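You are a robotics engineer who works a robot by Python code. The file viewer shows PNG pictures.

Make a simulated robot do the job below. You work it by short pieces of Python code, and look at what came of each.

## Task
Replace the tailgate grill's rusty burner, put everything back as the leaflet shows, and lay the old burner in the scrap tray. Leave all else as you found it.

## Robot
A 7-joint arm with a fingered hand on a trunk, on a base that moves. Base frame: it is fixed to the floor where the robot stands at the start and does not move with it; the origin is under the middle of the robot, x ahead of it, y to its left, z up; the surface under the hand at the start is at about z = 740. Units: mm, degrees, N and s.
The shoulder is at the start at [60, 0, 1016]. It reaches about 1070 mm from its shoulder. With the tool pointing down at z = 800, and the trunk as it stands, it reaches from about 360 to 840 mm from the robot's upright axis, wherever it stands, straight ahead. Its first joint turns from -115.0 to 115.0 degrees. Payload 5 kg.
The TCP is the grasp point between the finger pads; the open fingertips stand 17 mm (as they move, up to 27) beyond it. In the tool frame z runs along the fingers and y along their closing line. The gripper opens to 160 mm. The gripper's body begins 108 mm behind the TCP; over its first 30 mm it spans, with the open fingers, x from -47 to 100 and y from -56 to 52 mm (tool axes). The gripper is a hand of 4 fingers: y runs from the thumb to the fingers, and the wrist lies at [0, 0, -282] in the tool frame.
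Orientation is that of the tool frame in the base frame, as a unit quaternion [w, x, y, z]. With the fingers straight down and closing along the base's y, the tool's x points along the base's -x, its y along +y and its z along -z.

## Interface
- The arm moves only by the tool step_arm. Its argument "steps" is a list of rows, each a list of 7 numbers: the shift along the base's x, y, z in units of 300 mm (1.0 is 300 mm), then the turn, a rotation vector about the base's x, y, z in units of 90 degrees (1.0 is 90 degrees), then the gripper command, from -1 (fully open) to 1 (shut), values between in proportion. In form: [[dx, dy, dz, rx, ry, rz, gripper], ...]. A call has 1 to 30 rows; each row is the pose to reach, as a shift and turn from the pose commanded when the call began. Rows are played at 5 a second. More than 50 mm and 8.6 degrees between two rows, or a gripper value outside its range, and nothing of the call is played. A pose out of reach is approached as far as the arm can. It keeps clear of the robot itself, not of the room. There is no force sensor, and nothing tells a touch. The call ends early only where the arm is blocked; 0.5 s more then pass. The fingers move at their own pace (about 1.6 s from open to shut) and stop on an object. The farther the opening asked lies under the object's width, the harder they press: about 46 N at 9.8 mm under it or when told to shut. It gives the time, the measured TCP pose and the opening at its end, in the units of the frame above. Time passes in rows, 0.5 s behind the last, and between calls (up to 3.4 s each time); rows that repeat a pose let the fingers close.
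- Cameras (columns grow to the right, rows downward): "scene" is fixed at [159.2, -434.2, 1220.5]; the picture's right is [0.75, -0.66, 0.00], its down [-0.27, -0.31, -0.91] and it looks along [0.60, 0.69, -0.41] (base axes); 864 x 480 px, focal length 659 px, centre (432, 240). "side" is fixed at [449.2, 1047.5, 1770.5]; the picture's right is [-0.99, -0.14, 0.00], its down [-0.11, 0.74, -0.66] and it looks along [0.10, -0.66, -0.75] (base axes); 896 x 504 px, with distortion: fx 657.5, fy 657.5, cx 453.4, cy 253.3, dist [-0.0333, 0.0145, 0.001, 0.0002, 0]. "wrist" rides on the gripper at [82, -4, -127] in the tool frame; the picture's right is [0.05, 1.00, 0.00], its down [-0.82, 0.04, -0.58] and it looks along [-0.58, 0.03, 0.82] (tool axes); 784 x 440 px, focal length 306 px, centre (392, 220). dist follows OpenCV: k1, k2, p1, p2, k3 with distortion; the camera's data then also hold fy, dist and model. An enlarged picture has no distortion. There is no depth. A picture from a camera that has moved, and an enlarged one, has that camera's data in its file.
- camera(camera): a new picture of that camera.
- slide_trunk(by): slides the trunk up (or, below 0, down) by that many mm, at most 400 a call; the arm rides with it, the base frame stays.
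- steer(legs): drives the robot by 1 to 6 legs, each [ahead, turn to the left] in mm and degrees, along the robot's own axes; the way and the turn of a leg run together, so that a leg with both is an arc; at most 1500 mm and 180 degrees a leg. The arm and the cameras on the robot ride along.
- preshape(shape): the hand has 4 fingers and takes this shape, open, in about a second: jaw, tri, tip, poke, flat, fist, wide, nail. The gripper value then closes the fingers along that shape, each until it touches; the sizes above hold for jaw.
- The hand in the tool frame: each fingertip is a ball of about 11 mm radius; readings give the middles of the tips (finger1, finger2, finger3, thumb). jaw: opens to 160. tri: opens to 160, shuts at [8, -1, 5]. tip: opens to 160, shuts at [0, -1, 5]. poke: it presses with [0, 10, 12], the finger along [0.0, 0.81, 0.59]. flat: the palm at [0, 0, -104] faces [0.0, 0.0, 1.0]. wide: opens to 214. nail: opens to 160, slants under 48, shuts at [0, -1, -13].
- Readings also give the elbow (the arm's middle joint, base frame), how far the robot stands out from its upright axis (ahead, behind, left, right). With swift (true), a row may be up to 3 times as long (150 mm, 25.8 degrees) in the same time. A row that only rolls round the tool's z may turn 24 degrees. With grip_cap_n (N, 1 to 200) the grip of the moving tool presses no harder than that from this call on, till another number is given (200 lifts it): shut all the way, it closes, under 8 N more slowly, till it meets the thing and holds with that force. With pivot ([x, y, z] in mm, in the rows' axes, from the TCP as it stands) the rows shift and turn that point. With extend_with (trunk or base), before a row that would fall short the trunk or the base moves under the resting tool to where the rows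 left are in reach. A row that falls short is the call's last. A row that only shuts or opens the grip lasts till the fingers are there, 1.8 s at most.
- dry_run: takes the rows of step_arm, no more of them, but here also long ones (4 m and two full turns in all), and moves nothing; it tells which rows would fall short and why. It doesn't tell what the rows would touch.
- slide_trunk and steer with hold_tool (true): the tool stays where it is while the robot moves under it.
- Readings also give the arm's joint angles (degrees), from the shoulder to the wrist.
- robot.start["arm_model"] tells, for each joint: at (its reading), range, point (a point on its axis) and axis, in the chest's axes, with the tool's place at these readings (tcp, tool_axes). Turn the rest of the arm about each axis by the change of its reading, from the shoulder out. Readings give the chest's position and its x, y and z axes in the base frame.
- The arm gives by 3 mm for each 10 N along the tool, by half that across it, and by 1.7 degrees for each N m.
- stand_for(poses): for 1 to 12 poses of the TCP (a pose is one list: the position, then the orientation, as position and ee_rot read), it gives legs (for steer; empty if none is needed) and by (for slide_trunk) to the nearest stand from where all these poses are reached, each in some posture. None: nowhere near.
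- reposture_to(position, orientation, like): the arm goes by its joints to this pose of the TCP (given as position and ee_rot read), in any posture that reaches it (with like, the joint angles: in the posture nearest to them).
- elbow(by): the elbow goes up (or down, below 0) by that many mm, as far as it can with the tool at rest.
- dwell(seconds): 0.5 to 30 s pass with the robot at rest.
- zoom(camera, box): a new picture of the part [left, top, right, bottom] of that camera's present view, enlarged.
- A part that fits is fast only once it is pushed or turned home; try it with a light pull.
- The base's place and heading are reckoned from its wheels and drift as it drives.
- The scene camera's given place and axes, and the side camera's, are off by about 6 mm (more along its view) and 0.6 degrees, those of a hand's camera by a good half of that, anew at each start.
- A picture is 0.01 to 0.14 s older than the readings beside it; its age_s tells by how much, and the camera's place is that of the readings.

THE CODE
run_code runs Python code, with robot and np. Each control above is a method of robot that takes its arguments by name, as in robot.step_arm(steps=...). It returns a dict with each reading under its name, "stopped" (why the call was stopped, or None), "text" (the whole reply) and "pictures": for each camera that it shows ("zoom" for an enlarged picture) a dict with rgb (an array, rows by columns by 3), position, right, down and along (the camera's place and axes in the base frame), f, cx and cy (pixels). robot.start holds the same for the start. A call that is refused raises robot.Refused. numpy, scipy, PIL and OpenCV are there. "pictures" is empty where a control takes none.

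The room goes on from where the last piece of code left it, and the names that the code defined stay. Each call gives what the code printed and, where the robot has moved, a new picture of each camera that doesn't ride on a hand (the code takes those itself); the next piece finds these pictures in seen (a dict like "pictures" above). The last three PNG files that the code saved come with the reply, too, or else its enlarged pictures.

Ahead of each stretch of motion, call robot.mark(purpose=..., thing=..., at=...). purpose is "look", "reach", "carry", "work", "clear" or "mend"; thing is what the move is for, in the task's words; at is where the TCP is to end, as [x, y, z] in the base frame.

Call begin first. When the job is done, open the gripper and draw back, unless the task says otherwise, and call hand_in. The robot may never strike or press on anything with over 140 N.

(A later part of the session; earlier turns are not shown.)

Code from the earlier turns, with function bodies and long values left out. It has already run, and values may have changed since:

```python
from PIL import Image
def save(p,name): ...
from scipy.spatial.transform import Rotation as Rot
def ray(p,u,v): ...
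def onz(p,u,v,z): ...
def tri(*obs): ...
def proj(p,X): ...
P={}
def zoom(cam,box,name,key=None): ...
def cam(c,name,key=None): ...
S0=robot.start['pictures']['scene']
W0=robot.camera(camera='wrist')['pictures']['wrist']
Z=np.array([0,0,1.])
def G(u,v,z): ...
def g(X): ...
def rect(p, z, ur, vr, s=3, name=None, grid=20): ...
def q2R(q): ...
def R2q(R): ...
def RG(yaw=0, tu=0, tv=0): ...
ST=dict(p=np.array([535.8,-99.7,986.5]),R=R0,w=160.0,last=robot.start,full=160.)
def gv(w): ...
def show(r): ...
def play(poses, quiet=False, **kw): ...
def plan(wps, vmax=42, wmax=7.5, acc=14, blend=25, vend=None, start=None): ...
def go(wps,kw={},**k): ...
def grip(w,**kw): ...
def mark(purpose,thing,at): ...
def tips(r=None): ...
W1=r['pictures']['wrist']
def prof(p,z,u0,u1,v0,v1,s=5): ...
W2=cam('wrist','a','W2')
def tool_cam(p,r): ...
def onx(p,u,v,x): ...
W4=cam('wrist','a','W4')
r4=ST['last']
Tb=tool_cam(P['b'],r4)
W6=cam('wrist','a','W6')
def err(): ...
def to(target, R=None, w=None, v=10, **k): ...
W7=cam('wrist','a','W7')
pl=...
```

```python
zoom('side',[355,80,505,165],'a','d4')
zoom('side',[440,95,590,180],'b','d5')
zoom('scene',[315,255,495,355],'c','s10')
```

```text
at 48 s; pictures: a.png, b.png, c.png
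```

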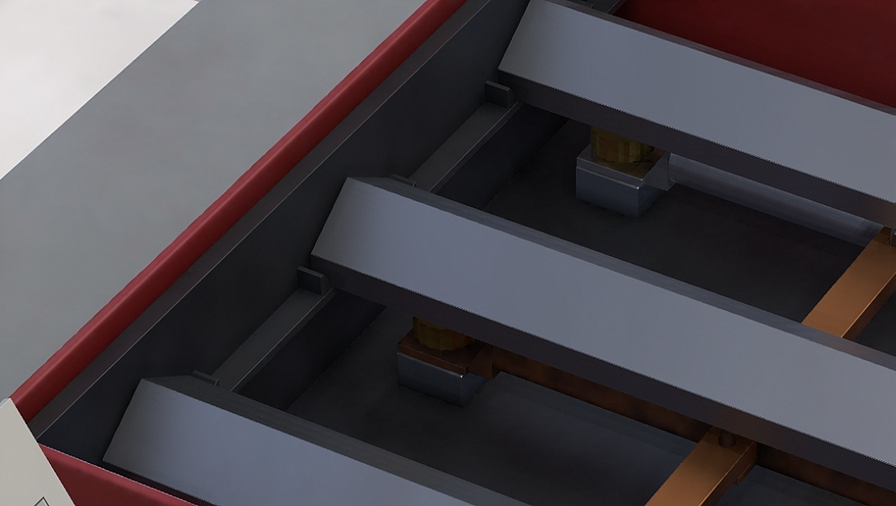

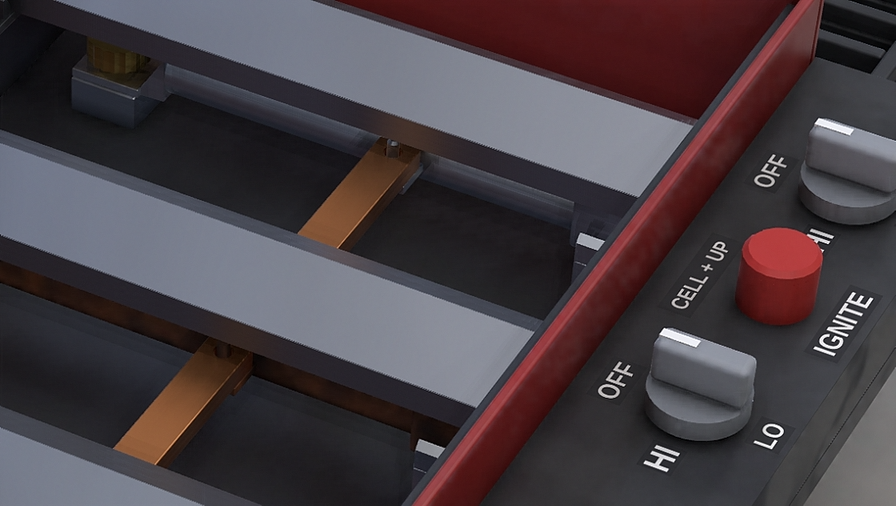

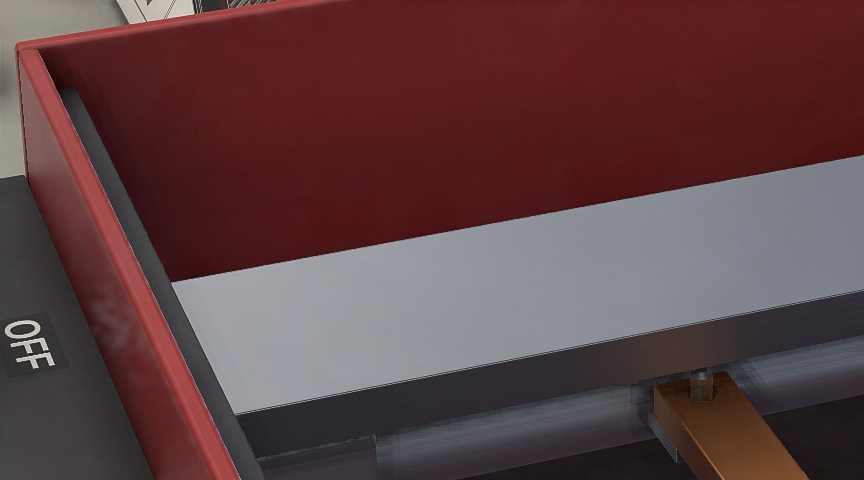

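```python
from scipy.optimize import least_squares
def corr(p,c,kind):
    # c: 3 shifts (mm) and 3 turns (deg), in the camera's own axes
    A=np.array([p['right'],p['down'],p['along']],float).T
    q=dict(p);q['position']=np.array(p['position'])+A@c[:3]
    B=A@Rot.from_rotvec(np.radians(c[3:])).as_matrix()
    q['right'],q['down'],q['along']=B.T
    return q
names=dict(v0=113,yaw=0,zr=896,hw=215,uf=418,ub=743,pit=138.5,zt=872,ut=722,tw=30,zs=850,us=548,zp=825,pv=20,sw=8)
def model(m):
    def X(u,v,z):
        a=np.radians(m['yaw']);du=u-580
        return G(580+du*np.cos(a)-v*np.sin(a),m['v0']+du*np.sin(a)+v*np.cos(a),z)
    d={'FL':X(m['uf'],m['hw'],m['zr']),'FR':X(m['uf'],-m['hw'],m['zr']),'BL':X(m['ub'],m['hw'],m['zr']),'BR':X(m['ub'],-m['hw'],m['zr'])}
    for n,k in (('L',1),('M',0),('R',-1)):
        v=k*m['pit']
        d['r'+n]=X(m['ut'],v,m['zt']);d['sl'+n]=X(m['ut'],v+m['tw'],m['zs']);d['sr'+n]=X(m['ut'],v-m['tw'],m['zs'])
        d['hl'+n]=X(m['us'],v+m['pv'],m['zp']);d['hr'+n]=X(m['us'],v-m['pv'],m['zp'])
    d['tipz']=X(580,0,895)
    return d
def vp(p,u,v,z=895): return tuple(proj(p,G(u,v,z))[0])
OBS=[('s',P['s10'],'FL',15,43),('s',P['s7'],'BL',203,41),('s',P['s7'],'rL',299,247),('s',P['s7'],'srL',352,357),('s',P['s8'],'rM',483,57),('s',P['s8'],'srM',553,188),
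('s',P['s5'],'rR',728,362),('s',P['s5'],'srR',768,433),('s',P['s9'],'hrM',574,171),('s',P['s10'],'hrL',702,395),
('d',P['d2'],'FL',413,278),('d',P['d3'],'FR',779,141),('d',P['d3'],'BR',363,12),('d',P['d4'],'rL',142,379),('d',P['d4'],'rM',347,177),('d',P['d3'],'rR',327,100),
('d',P['d4'],'slL',104,461),('d',P['d4'],'slM',312,253),('d',P['d4'],'slR',498,67),('d',P['d5'],'hlM',223,351),('d',P['d5'],'hlR',393,152),
('w',P['w1'],'FL',728,243),('w',P['w2'],'BR',82,239),('w',P['w2'],'BL',716,416),
('w',W6,'BR',*vp(W6,744,-102)),('w',W6,'rR',*vp(W6,694.3,-27.3)),('w',W6,'rM',*vp(W6,696,93.3)),('w',W6,'srM',*vp(W6,677,59)),('w',W7,'BL',*vp(W7,744.3,329)),('w',W7,'rL',*vp(W7,692.3,250.3)),
('w',W7,'srL',*vp(W7,676,229)),('w',W7,'slL',*vp(W7,675,272)),('w',W2,'rM',*vp(W2,692.3,112.7)),('w',W4,'rM',*vp(W4,694,114)),('w',W1,'rM',*vp(W1,703.3,113.7,891)),('w',W2,'slM',*vp(W2,675,134.5)),('w',W2,'srM',*vp(W2,674,91.5))]
keys=list(names)
def unpack(x): return dict(zip(keys,x[:len(keys)])),dict(s=x[-18:-12],d=x[-12:-6],w=x[-6:])
# fingertips in the wrist picture (ball centres), and the grate top known by touch
def res(x):
    m,c=unpack(x);d=model(m);o=[]
    for k,p,n,u,v in OBS:
        q=corr(p,c[k],k);e=(proj(q,d[n])[0]-(u,v))/p['f']*np.linalg.norm(d[n]-q['position'])
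        o+=list(e/dict(s=.5,d=.8,w=.9)[k])
    for p,a,b in [(W0,536.7,522),(W2,540,527.7),(W4,540.5,528),(W6,541,528),(W7,539,526.7)]:
        q=corr(p,c['w'],'w');vv=g(p['position'])[1]+35
        for uu,s in((a,1),(b,-1)):
            o.append((g(onz(q,*vp(p,uu,vv),m['zp']))[0]-m['us']-s*m['sw'])/1.0)
    o.append((m['zr']-896)/1.5)
    o+=list(c['s']/[3,3,6,.4,.4,.4])+list(c['d']/[3,3,6,.4,.4,.4])+list(c['w']/[1.5,1.5,2,.25,.25,.25])
    return np.array(o)
x0=np.r_[list(names.values()),np.zeros(18)]
sol=least_squares(res,x0,loss='soft_l1');M,C=unpack(sol.x)
np.set_printoptions(precision=2, suppress=True, linewidth=150)
print({k:round(float(v),2) for k,v in M.items()});print(C);print(sol.fun)
np.set_printoptions(precision=1, suppress=True, linewidth=150)
```

```text
{'v0': 113.39, 'yaw': -0.07, 'zr': 896.25, 'hw': 214.25, 'uf': 416.54, 'ub': 740.0, 'pit': 139.44, 'zt': 870.36, 'ut': 726.69, 'tw': 27.69, 'zs': 852.8, 'us': 549.03, 'zp': 828.86, 'pv': 21.22, 'sw': 9.22}
{'s': array([ 1.87, -2.31, 15.76,  0.1 , -0.19,  0.29]), 'd': array([-0.24,  0.92,  6.95,  0.13, -0.03,  0.12]), 'w': array([-0.6 , -0.6 , -0.2 ,  0.08,  0.04, -0.23])}
[ 0.27 -0.46 -1.95  0.86 -0.18  0.08  0.46 -0.68  0.09  0.22  0.49  0.05 -1.54  0.11  0.86 -0.03  0.04 -0.06  0.07 -0.17 -0.73  1.03 -0.24 -0.35
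 -0.19  0.11  0.63 -0.04  0.47 -0.03  0.11 -0.52  0.26 -0.57 -0.17  0.02 -0.29  0.29  0.43  0.44 -0.27 -0.06  0.42 -0.49  0.16  0.59 -1.11  1.77
 -0.06 -0.66  0.58 -0.48 -0.86 -1.27  0.51 -1.47 -0.64  0.27  1.44  1.03  0.54 -1.72  0.   -0.45  0.4   1.1  -1.25  2.12 -0.83 -0.03 -0.47 -0.2
  0.24  0.51  0.57 -0.14 -0.15  0.13 -1.17 -0.58  1.59  0.94 -0.48 -0.18  0.17  0.62 -0.77  2.63  0.25 -0.48  0.73 -0.08  0.31  1.16  0.32 -0.08
  0.3  -0.4  -0.4  -0.1   0.32  0.17 -0.93]
at 48 s; pictures: none, as the robot has not moved
```

```python
def cs(p): return corr(p,C['s'],'s')
def cd(p): return corr(p,C['d'],'d')
def cw(p): return corr(p,C['w'],'w')
print('check fingertip',proj(cs(Tb),r4['fingertips'])[1],'seen (382,95)')
D1=seen['side'];S1=seen['scene']
a=rect(cd(D1),739,(200,1000),(-680,900),0.8,'a',50)
for W,pts in ((W1,[(754.6,259.4),(735,282)]),):
    for u,v in pts: print('pin',g(onz(cw(W),u,v,770)))
print('block',g(onz(cs(S0),475,224,765)))
b=rect(cw(W1),755,(650,900),(300,700),2,None,20);c=rect(cw(W4),755,(650,900),(300,700),2,None,20)
Image.fromarray(np.vstack([b,c])).save('b.png')
for u,v in [(663,160),(667,235),(700,262)]:
    print('chest',[g(onz(cd(D1),u,v,z)) for z in (850,900)])
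print('leaflet tops',g(tri((cd(D1),188,308),(cs(S1),392,77))[0]),g(tri((cd(D1),359,148),(cs(S1),487,131))[0]))
print('nut',g(tri((cs(P['s1']),151,115),(cd(D1),399.5,363.5))[0]))
```

```text
check fingertip [382.4  74.4] seen (382,95)
pin [738.3 583.  770. ]
pin [779.2 587.4 770. ]
block [751.5 660.5 765. ]
chest [array([183.3, -21.9, 850. ]), array([175.4,  41.4, 900. ])]
chest [array([108.9, 188.5, 850. ]), array([105. , 240.3, 900. ])]
chest [array([ 34.7, 224.9, 850. ]), array([ 34.9, 274.7, 900. ])]
leaflet tops [ 656.8  830.3 1001.4] [ 652.2  408.6 1002.3]
nut [436.1 633.9 754.3]
at 48 s; pictures: a.png, b.png
```

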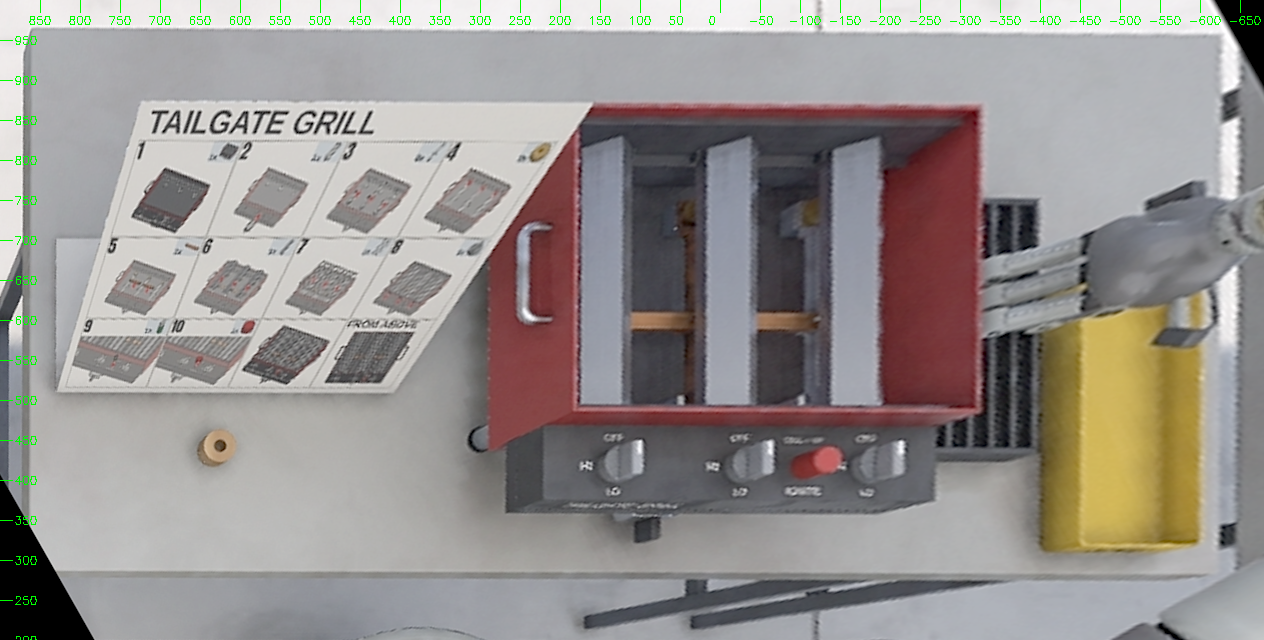

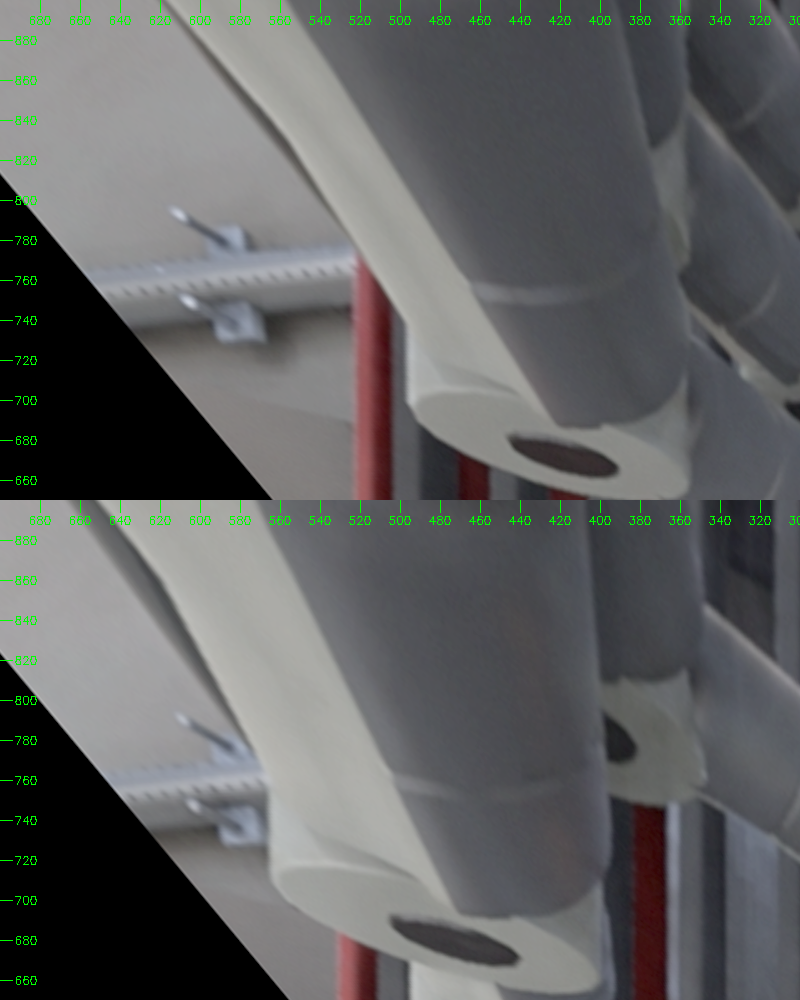

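```python
mark('clear','left grate',G(579,-291,810))
grip(29,quiet=True)
mark('reach','right heat tent',G(578,-25,853))
r=go([(G(579,-291,905),None,60),(G(579,-200,945),None,100),(G(578,-24,935),RG(0,-1.5),150)],blend=50)
r=robot.preshape(shape='jaw');ST['w']=160;ST['last']=r
r=play([(ST['p'],ST['R'],65)]*1,quiet=True)
r=go([(G(578,-24.5,885),None,65,20)]);print(tips())
W8=cam('wrist','a','W8')
rect(cw(W8),852.8,(480,760),(-120,160),3,'b',10)
```

```text
t 52.7 uvz [578.5 -23.  933.7] err [ 0.5  1.  -1.3] rot err [-0.1 -0.2 -0.2] w 146.4 stop None
   joints [23.2, 18.5, -2.8, 100.3, -20.6, 71.8, -113.9] tips [[30.2, 125.5, -15.1], [-0.2, 85.4, 7.2], [-30.4, 123.8, -15.5], [0.1, -87.4, 4.7]]
t 57.1 uvz [576.8 -22.7 885.1] err [-1.2  1.8  0.1] rot err [ 0.2 -0.  -0.1] w 64.9 stop None
   joints [21.9, 21.6, -4.6, 103.6, -17.0, 64.0, -112.2] tips [[29.8, 43.0, 5.6], [-0.2, 42.4, 6.3], [-30.3, 43.4, 5.8], [-0.2, -44.7, 4.0]]
[[547.   20.2 878.5]
 [577.   19.5 877.9]
 [607.1  20.5 878.3]
 [576.9 -67.5 882.1]]
at 57 s; pictures: scene, side, a.png, b.png
```

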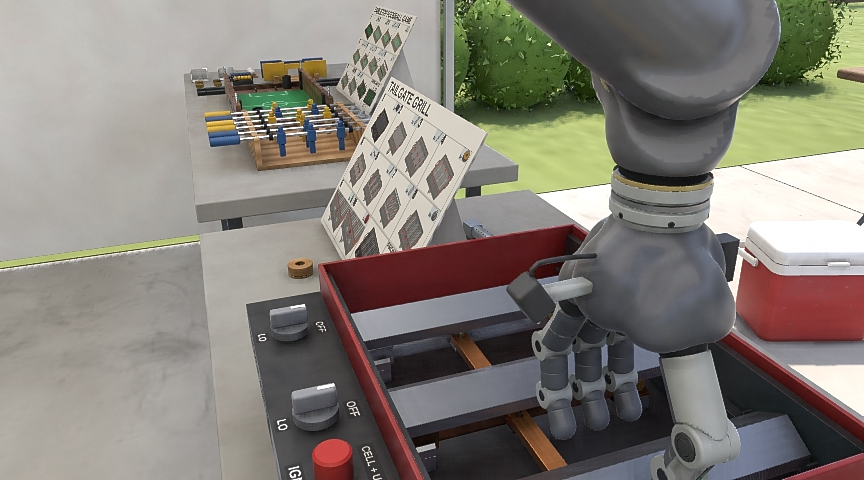

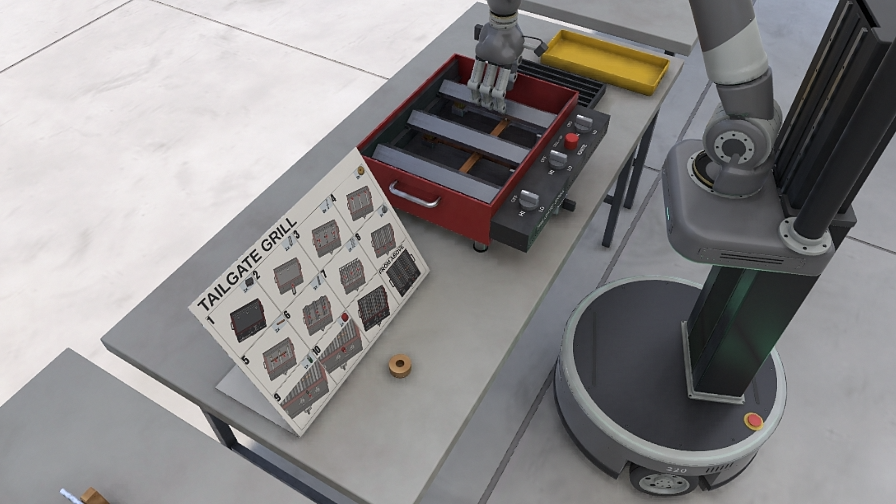

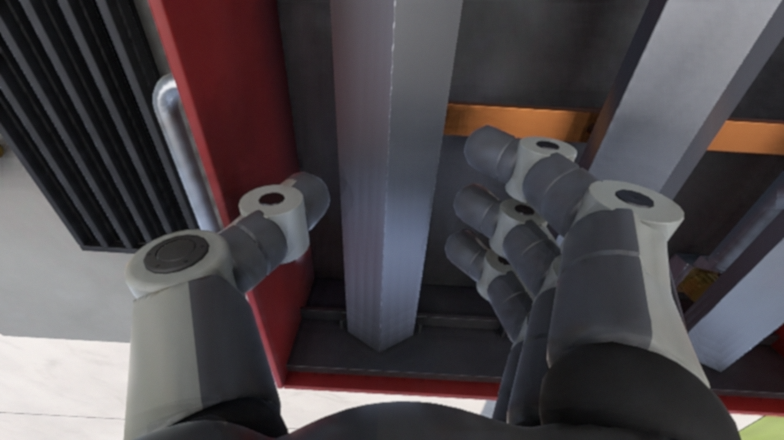

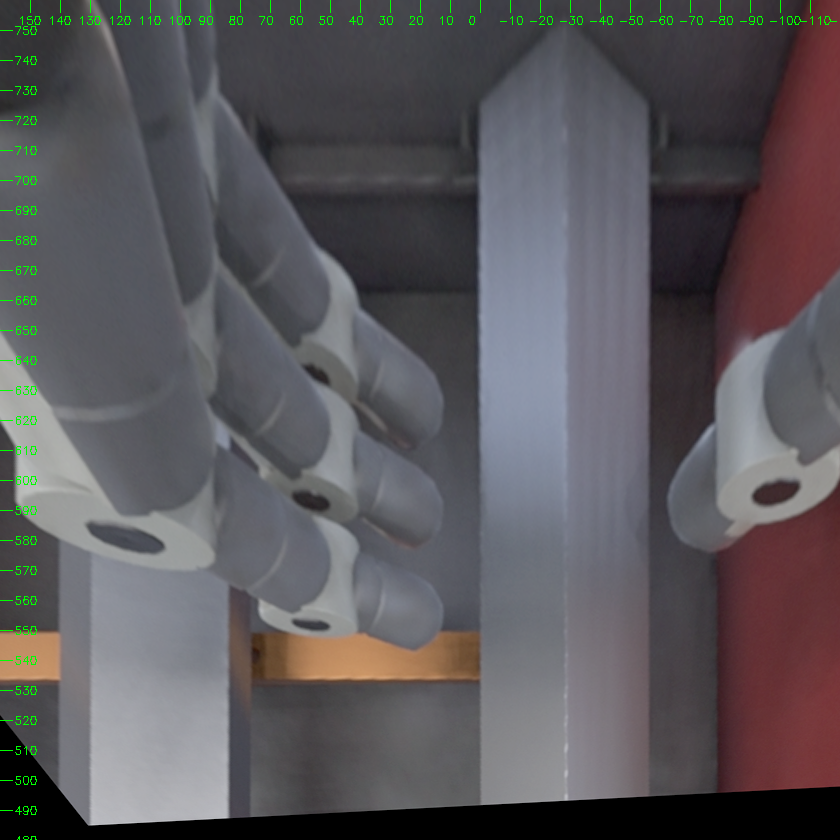

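```python
r=to(G(579,-25.6,853.5),v=14); print(tips())
r=play([(ST['p'],ST['R'],44)],grip_cap_n=25); print(tips())
mark('carry','right heat tent',G(579,-291,786))
r=go([(ST['p']+Z*25,None,None,10)]); print(tips())
cam('wrist','a')
zoom('side',[415,60,615,172],'b')
```

```text
t 58.1 uvz [583.1 -24.3 856.6] err [2.8 3.1 3.2] rot err [-0.9 -0.2 -0.2] w 63.5 stop None
   joints [21.5, 24.4, -4.7, 104.4, -16.6, 59.6, -109.8] tips [[29.8, 43.0, 5.6], [-0.2, 42.4, 6.3], [-30.3, 43.4, 5.8], [0.4, -44.1, 3.7]]
[[553.4  18.5 849.1]
 [583.4  17.8 848.5]
 [613.5  18.7 849.1]
 [582.6 -68.5 854.8]]
t 59.1 uvz [583.3 -27.  857.1] err [3.  0.3 3.7] rot err [-0.9 -0.2 -0. ] w 51.2 stop None
   joints [21.7, 24.4, -4.7, 104.4, -16.4, 59.5, -110.1] tips [[30.7, 36.0, 6.0], [0.1, 35.9, 6.1], [-29.5, 36.2, 6.2], [0.5, -37.2, 3.9]]
[[552.6   8.7 849.5]
 [583.2   8.6 849.5]
 [612.8   8.8 849.5]
 [582.8 -64.4 854.8]]
t 60.2 uvz [580.5 -28.2 879.1] err [ 0.3 -0.8  0.7] rot err [ 0.1 -0.  -0.2] w 51.1 stop None
   joints [22.5, 22.4, -4.4, 103.4, -16.8, 63.2, -112.4] tips [[30.7, 36.0, 6.0], [0.1, 35.9, 6.1], [-29.5, 36.2, 6.2], [0.5, -37.2, 3.9]]
[[549.9   7.7 872.2]
 [580.5   7.5 872.1]
 [610.1   7.7 872. ]
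 [579.9 -65.5 876.1]]
at 60 s; pictures: scene, side, a.png, b.png
```

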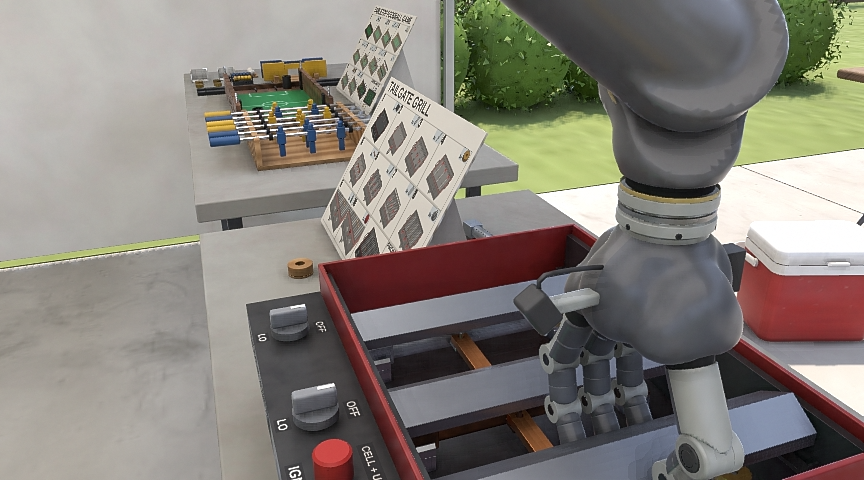

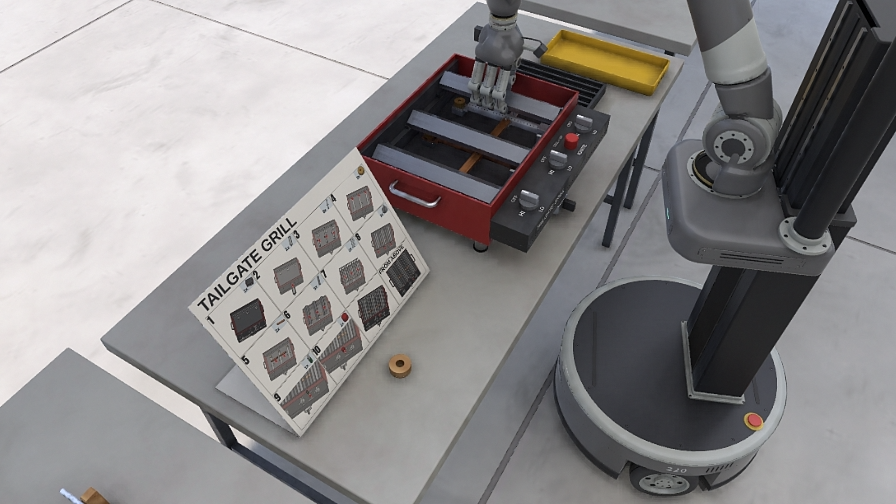

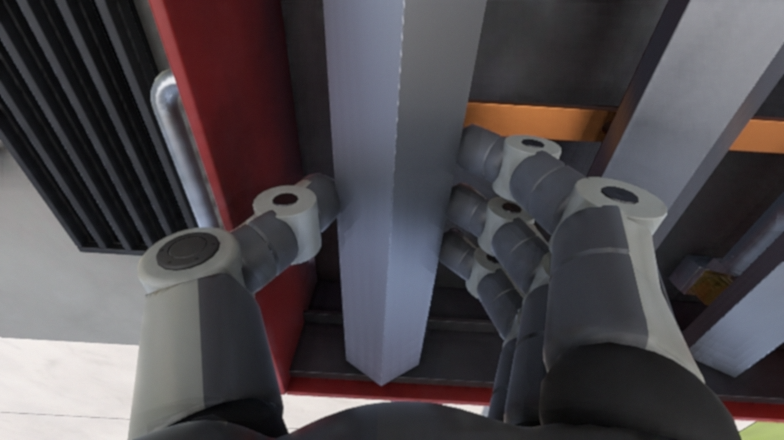

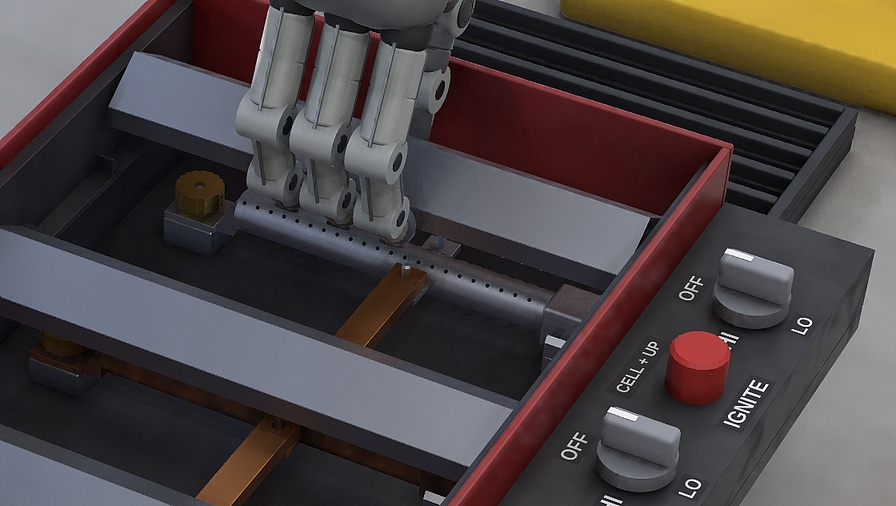

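```python
pl=plan([(G(580,-27,935),None,None,25),(G(579,-275,935),RG(-10,-1),None,40),(G(579,-282,805),RG(-12,-1),None,32),(G(579,-282,786),None,None,7)],acc=10,blend=25)
print(len(pl)); r=play(pl); print(tips())
cam('wrist','a')
zoom('side',[440,70,590,155],'b','d6')
```

```text
18
t 64.0 uvz [ 579.8 -284.2  789.4] err [ 0.8 -2.2  3.4] rot err [ 0.1 -0.1  0.3] w 51.1 stop None
   joints [43.7, 39.8, -10.6, 90.3, -7.9, 58.7, -129.3] tips [[30.7, 36.0, 6.0], [0.1, 35.9, 6.1], [-29.5, 36.2, 6.2], [0.7, -38.1, 4.2]]
[[ 557.1 -242.9  782.7]
 [ 587.  -249.2  782.7]
 [ 616.  -254.9  782.8]
 [ 571.4 -321.5  785.8]]
at 64 s; pictures: scene, side, a.png, b.png
```

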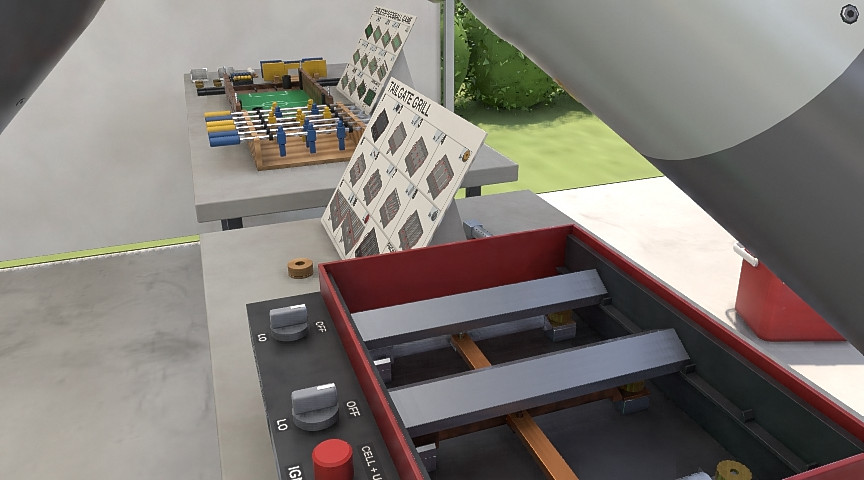

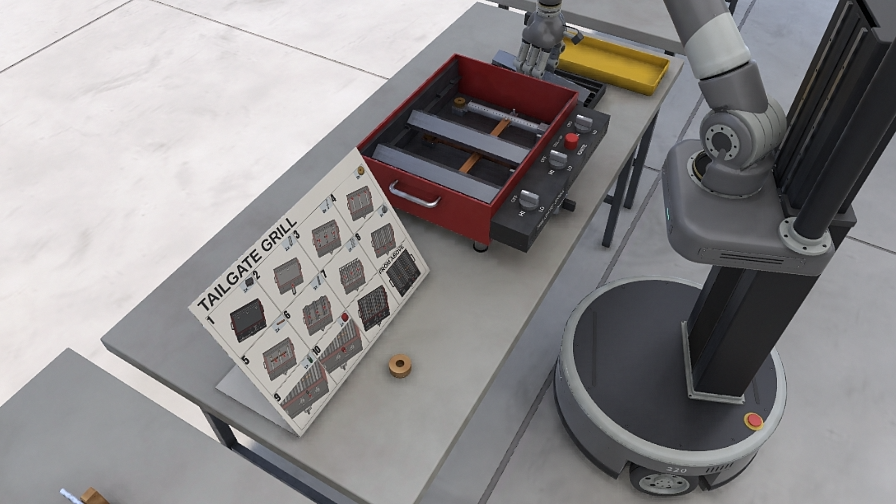

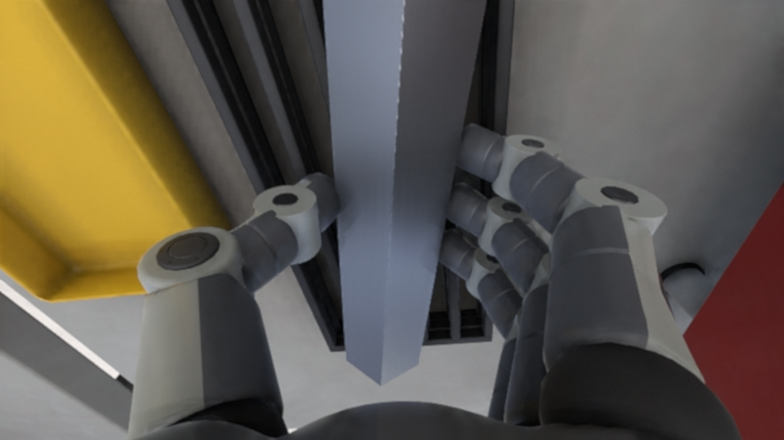

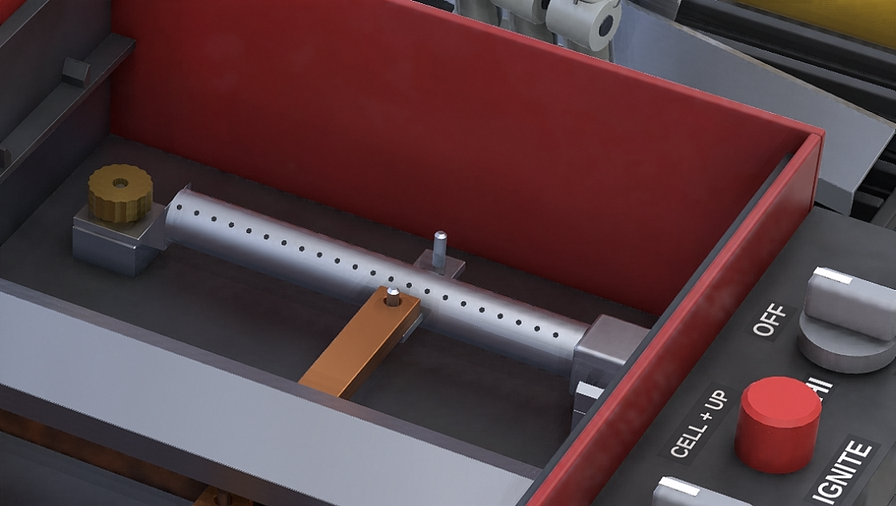

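```python
PL={'tentR':(g(ST['last']['position']),-12)}
mark('clear','right heat tent',G(579,-283,830))
grip(67,quiet=True)
cam('wrist','c','Wr')
mark('reach','middle heat tent',G(578,114,857))
r=go([(G(579,-283,915),None,67),(G(579,-200,945),RG(-6,0),67),(G(578,114,935),RG(0,1.3),67),(G(578,114,884),None,67,20)],blend=50);print(tips())
W9=cam('wrist','a','W9')
rect(cw(W9),852.8,(480,760),(-60,260),3,'b',10)
```

```text
t 69.5 uvz [579.4 114.8 885. ] err [1.4 0.8 1. ] rot err [-0.   0.  -0.2] w 66.6 stop None
   joints [13.1, 22.5, 1.3, 102.2, -16.5, 64.4, -98.4] tips [[30.3, 44.3, 6.2], [-0.5, 43.1, 6.7], [-29.9, 44.8, 6.9], [-0.5, -46.3, 3.8]]
[[549.3 159.4 879.8]
 [580.1 158.1 879.3]
 [609.5 159.7 879.1]
 [579.8  68.6 880.2]]
at 70 s; pictures: scene, side, c.png, a.png, b.png
```

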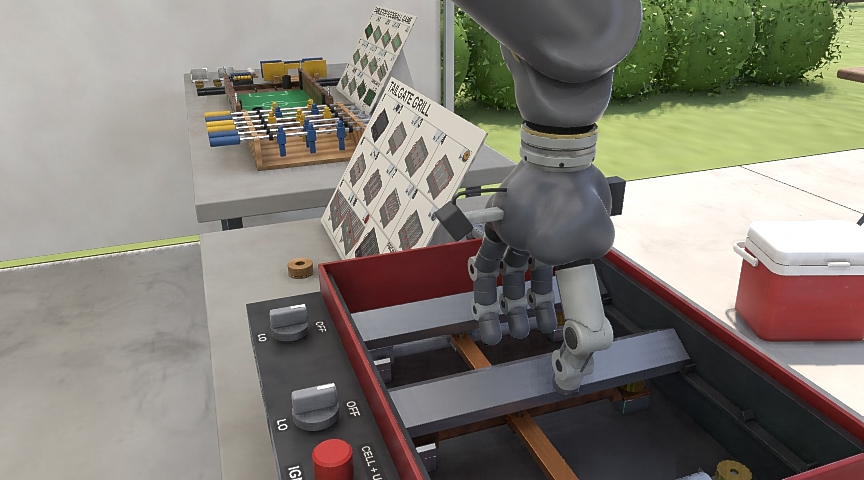

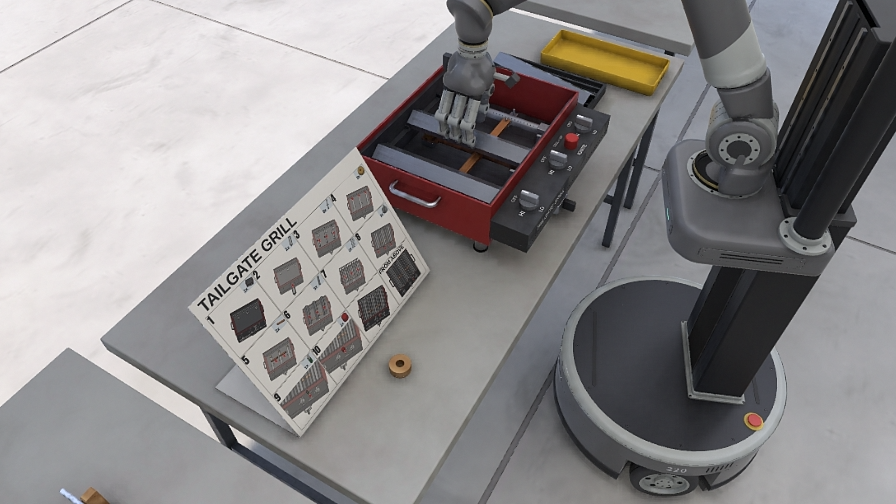

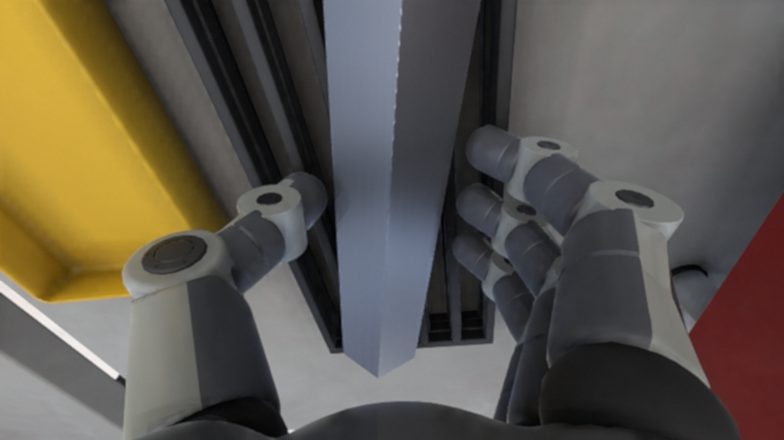

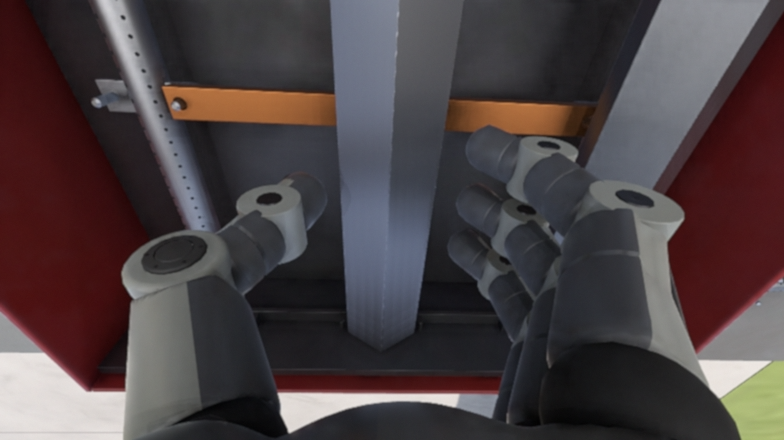

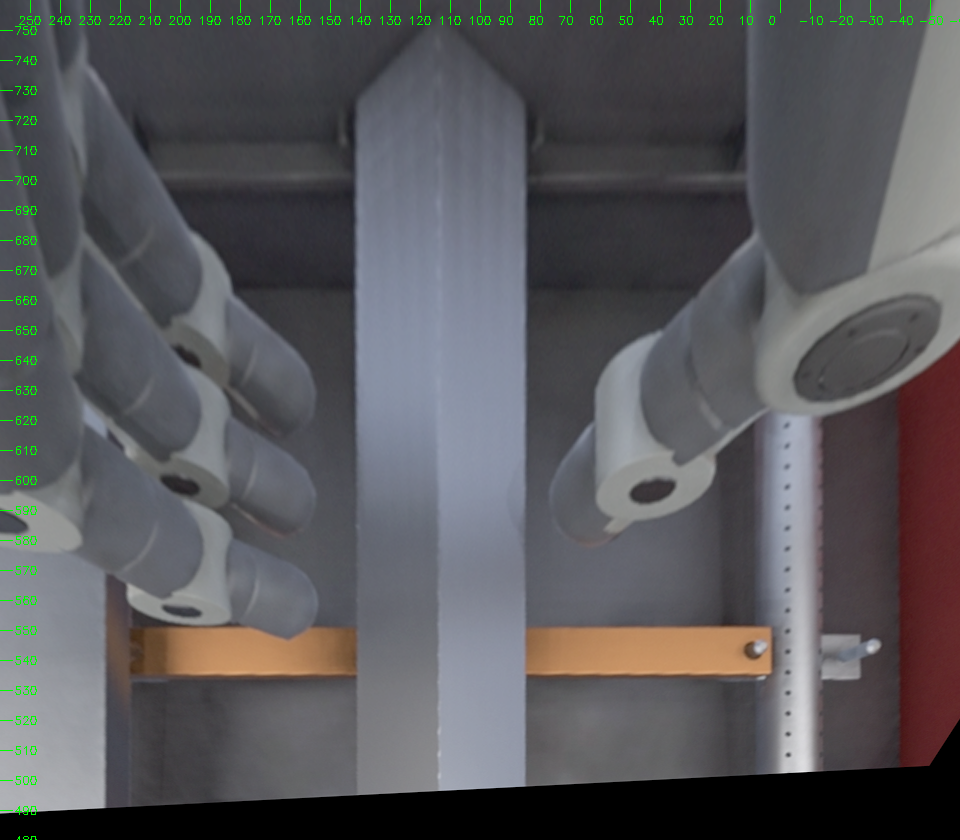

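```python
print('panel corner',g(tri((cs(P['s1']),35,203),(cd(P['d2']),567,404))[0]))
r=to(G(579,114,856.5),v=14); print(tips())
r=play([(ST['p'],ST['R'],44)],grip_cap_n=25); print(tips())
PL['tentM_from']=g(r['position'])
mark('carry','middle heat tent',G(352,-238,757))
pl=plan([(ST['p']+Z*90,None,None,22),(G(352,-238,945),RG(-90,1.3*0,0)*Rot.from_rotvec([np.radians(-1.3),0,0]),None,40),(G(352,-238,860),None,None,32)],acc=10,blend=25)
print(len(pl), g(pl[-1][1].apply([0,1,0]))*100,g(RG(0,1.3).apply([0,1,0]))*100)
if r['gripper_width']>48:
    r=play(pl); print(tips())
    W10=cam('wrist','a','W10')
    zoom('side',[480,20,700,150],'b')
```

```text
panel corner [335.2 330.6 860.2]
t 70.5 uvz [578.3 112.6 855.6] err [ 0.7 -0.6  0.1] rot err [-0.   0.  -0.2] w 66.6 stop None
   joints [13.4, 24.6, 1.4, 104.1, -15.1, 59.7, -97.1] tips [[30.3, 44.3, 6.2], [-0.5, 43.1, 6.7], [-29.9, 44.8, 6.9], [-0.5, -46.3, 3.8]]
[[548.1 157.1 850.4]
 [578.9 155.8 849.9]
 [608.3 157.4 849.7]
 [578.7  66.4 850.8]]
t 71.8 uvz [578.3 112.3 855.6] err [ 0.7 -0.8  0.1] rot err [ 0.1 -0.1 -0.2] w 51.1 stop None
   joints [13.4, 24.6, 1.4, 104.1, -15.0, 59.7, -97.2] tips [[29.4, 37.6, 6.4], [0.6, 36.8, 5.9], [-29.9, 36.6, 5.9], [0.1, -37.2, 4.0]]
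[[549.  150.2 850.1]
 [577.8 149.3 850.6]
 [608.3 149.  850.6]
 [578.1  75.3 850.7]]
22 [100.    0.    2.3] [  0.  100.    2.3]
t 76.7 uvz [ 352.7 -240.1  860.2] err [ 0.7 -2.1  0.2] rot err [ 0.3  0.1 -0.1] w 50.8 stop None
   joints [38.7, 7.9, -26.2, 128.3, -6.9, 51.3, -61.4] tips [[29.4, 37.6, 6.4], [0.6, 36.8, 5.9], [-30.1, 36.7, 6.8], [0.1, -37.2, 4.0]]
[[ 390.5 -210.8  854.7]
 [ 389.7 -239.6  855.1]
 [ 389.5 -270.3  854. ]
 [ 315.6 -240.   855.4]]
at 77 s; pictures: scene, side, a.png, b.png
```

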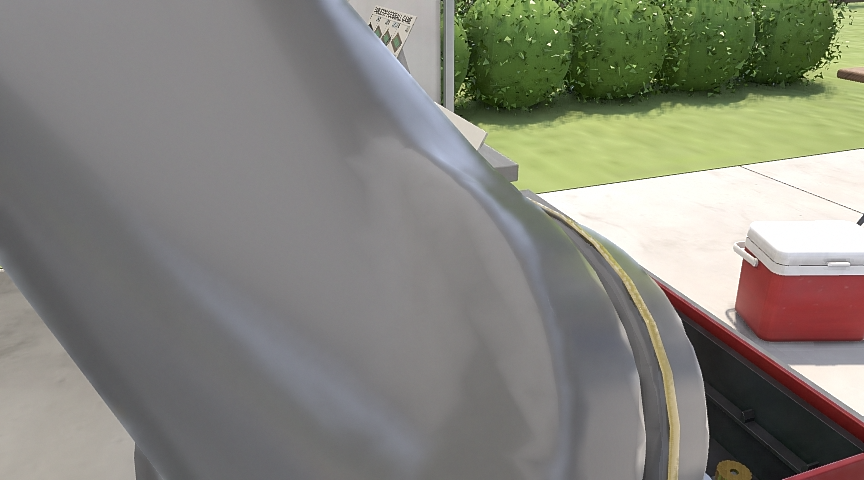

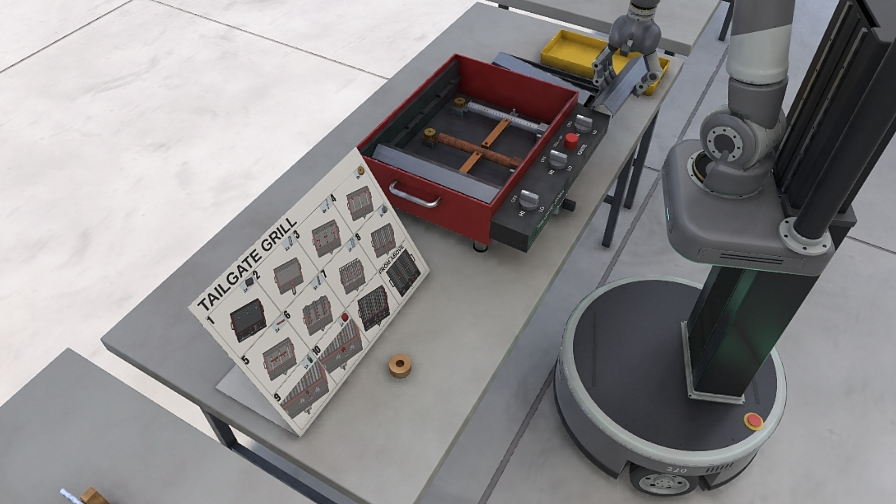

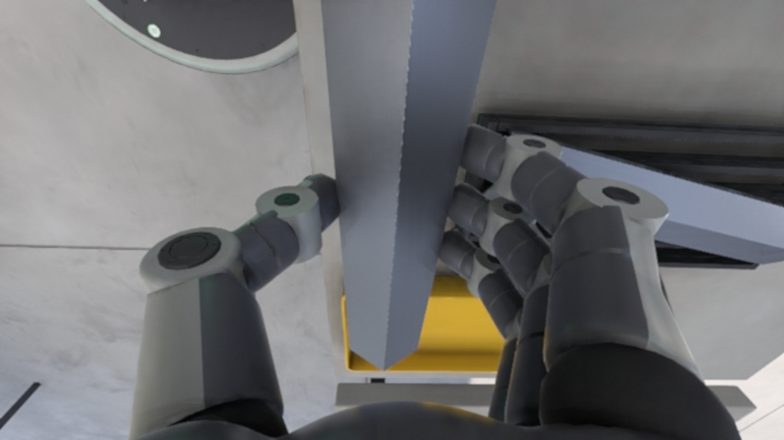

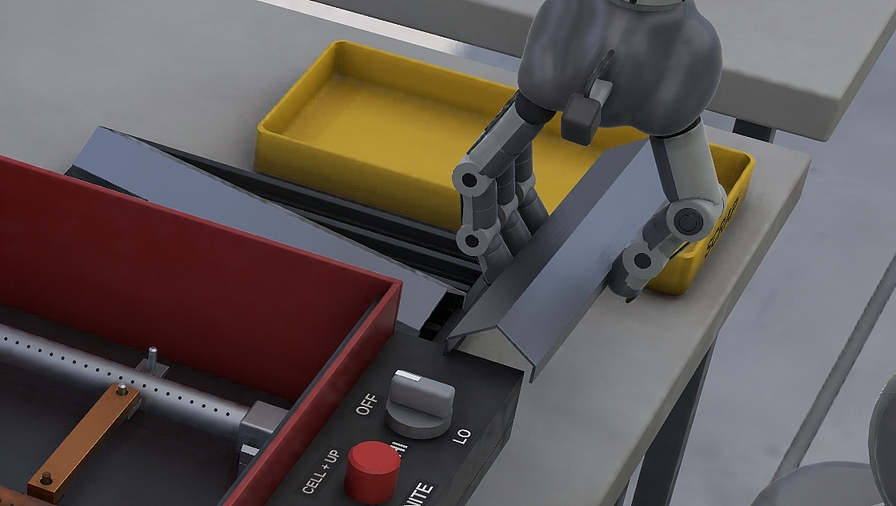

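```python
def RT(yaw,roll=0): return RG(yaw)*Rot.from_rotvec([np.radians(-roll),0,0])
mark('mend','middle heat tent',G(335,-222,757))
r=go([(G(352,-240,882),None,None,14),(G(335,-224,884),RT(-71,1.3),None,20)],blend=10)
zoom('side',[540,40,700,150],'b')
cam('wrist','a')
print('panel right corner',g(onz(cd(D1),611,114,860)))
```

```text
t 78.8 uvz [ 335.6 -224.   883.3] err [ 0.6 -0.  -0.7] rot err [-0.1  0.2 -0. ] w 50.8 stop None
   joints [38.2, 2.0, -25.4, 130.5, -12.1, 54.9, -77.5] tips [[29.4, 37.6, 6.4], [0.6, 36.8, 5.9], [-30.0, 37.1, 5.8], [0.1, -37.2, 4.0]]
panel right corner [ 334.3 -106.8  860. ]
at 79 s; pictures: scene, side, b.png, a.png
```

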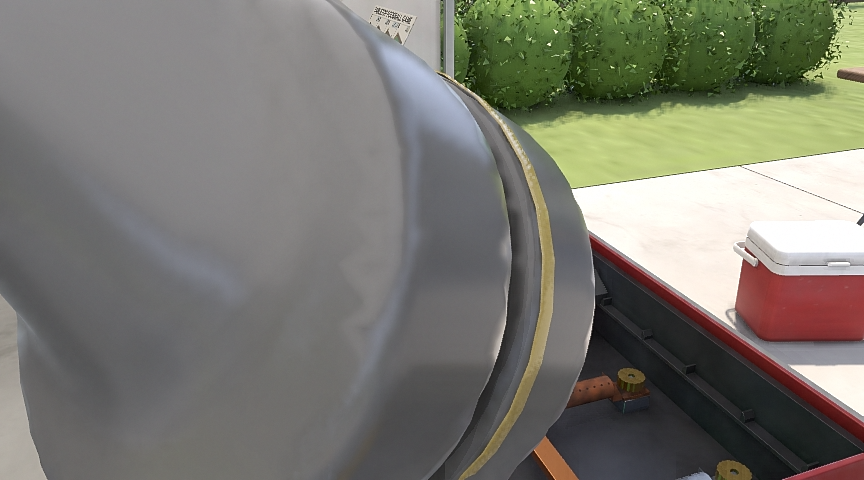

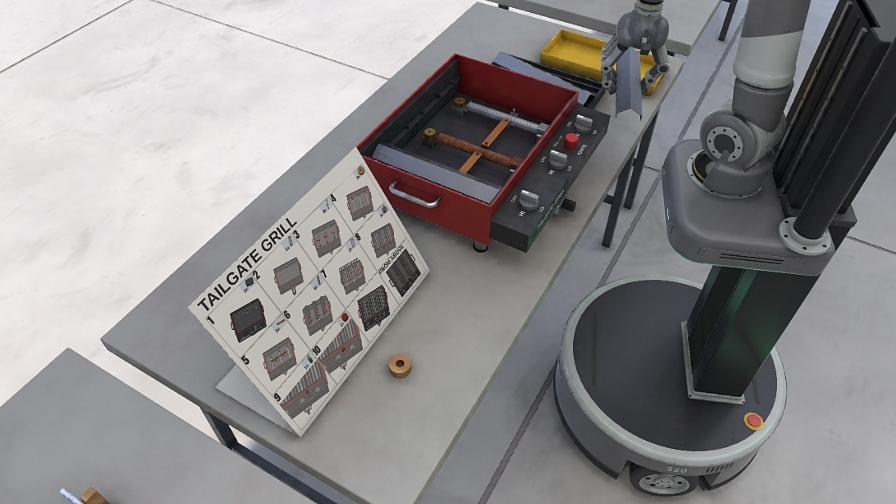

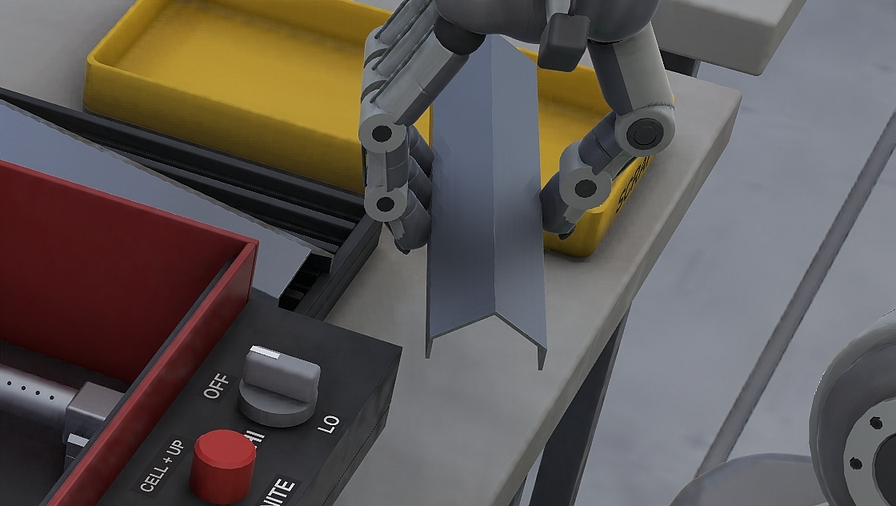

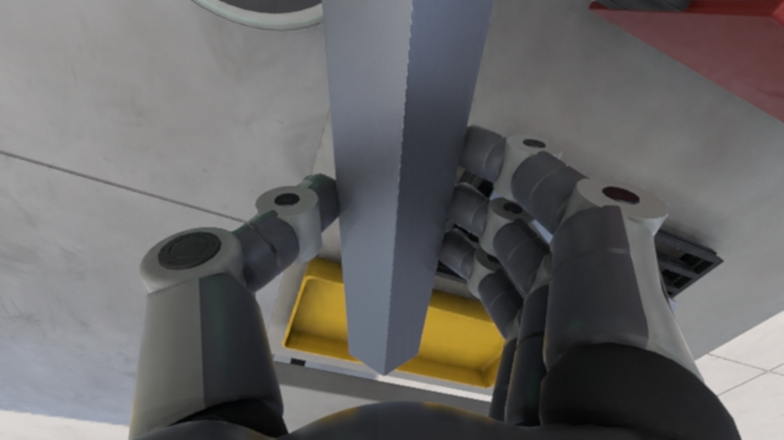

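```python
mark('carry','middle heat tent',G(335,-224,757))
r=go([(G(334.5,-224,778),None,None,25),(G(334.5,-224,756),None,None,7)],acc=10); print(tips())
PL['tentM']=(g(r['position']),-71)
mark('clear','middle heat tent',G(335,-224,800))
grip(67,quiet=True)
cam('wrist','a')
zoom('side',[540,40,700,150],'b')
```

```text
t 80.8 uvz [ 334.9 -225.2  759.1] err [ 0.4 -1.2  3.1] rot err [-0.3  0.3 -0.2] w 50.9 stop None
   joints [43.7, 19.0, -21.3, 135.3, 8.4, 31.6, -84.0] tips [[29.4, 37.6, 6.4], [0.6, 36.8, 5.9], [-30.0, 37.1, 5.8], [-0.3, -36.5, 4.0]]
[[ 361.1 -185.3  753.2]
 [ 369.6 -212.8  753.8]
 [ 379.8 -241.7  754. ]
 [ 300.5 -237.3  754.5]]
at 82 s; pictures: scene, side, a.png, b.png
```

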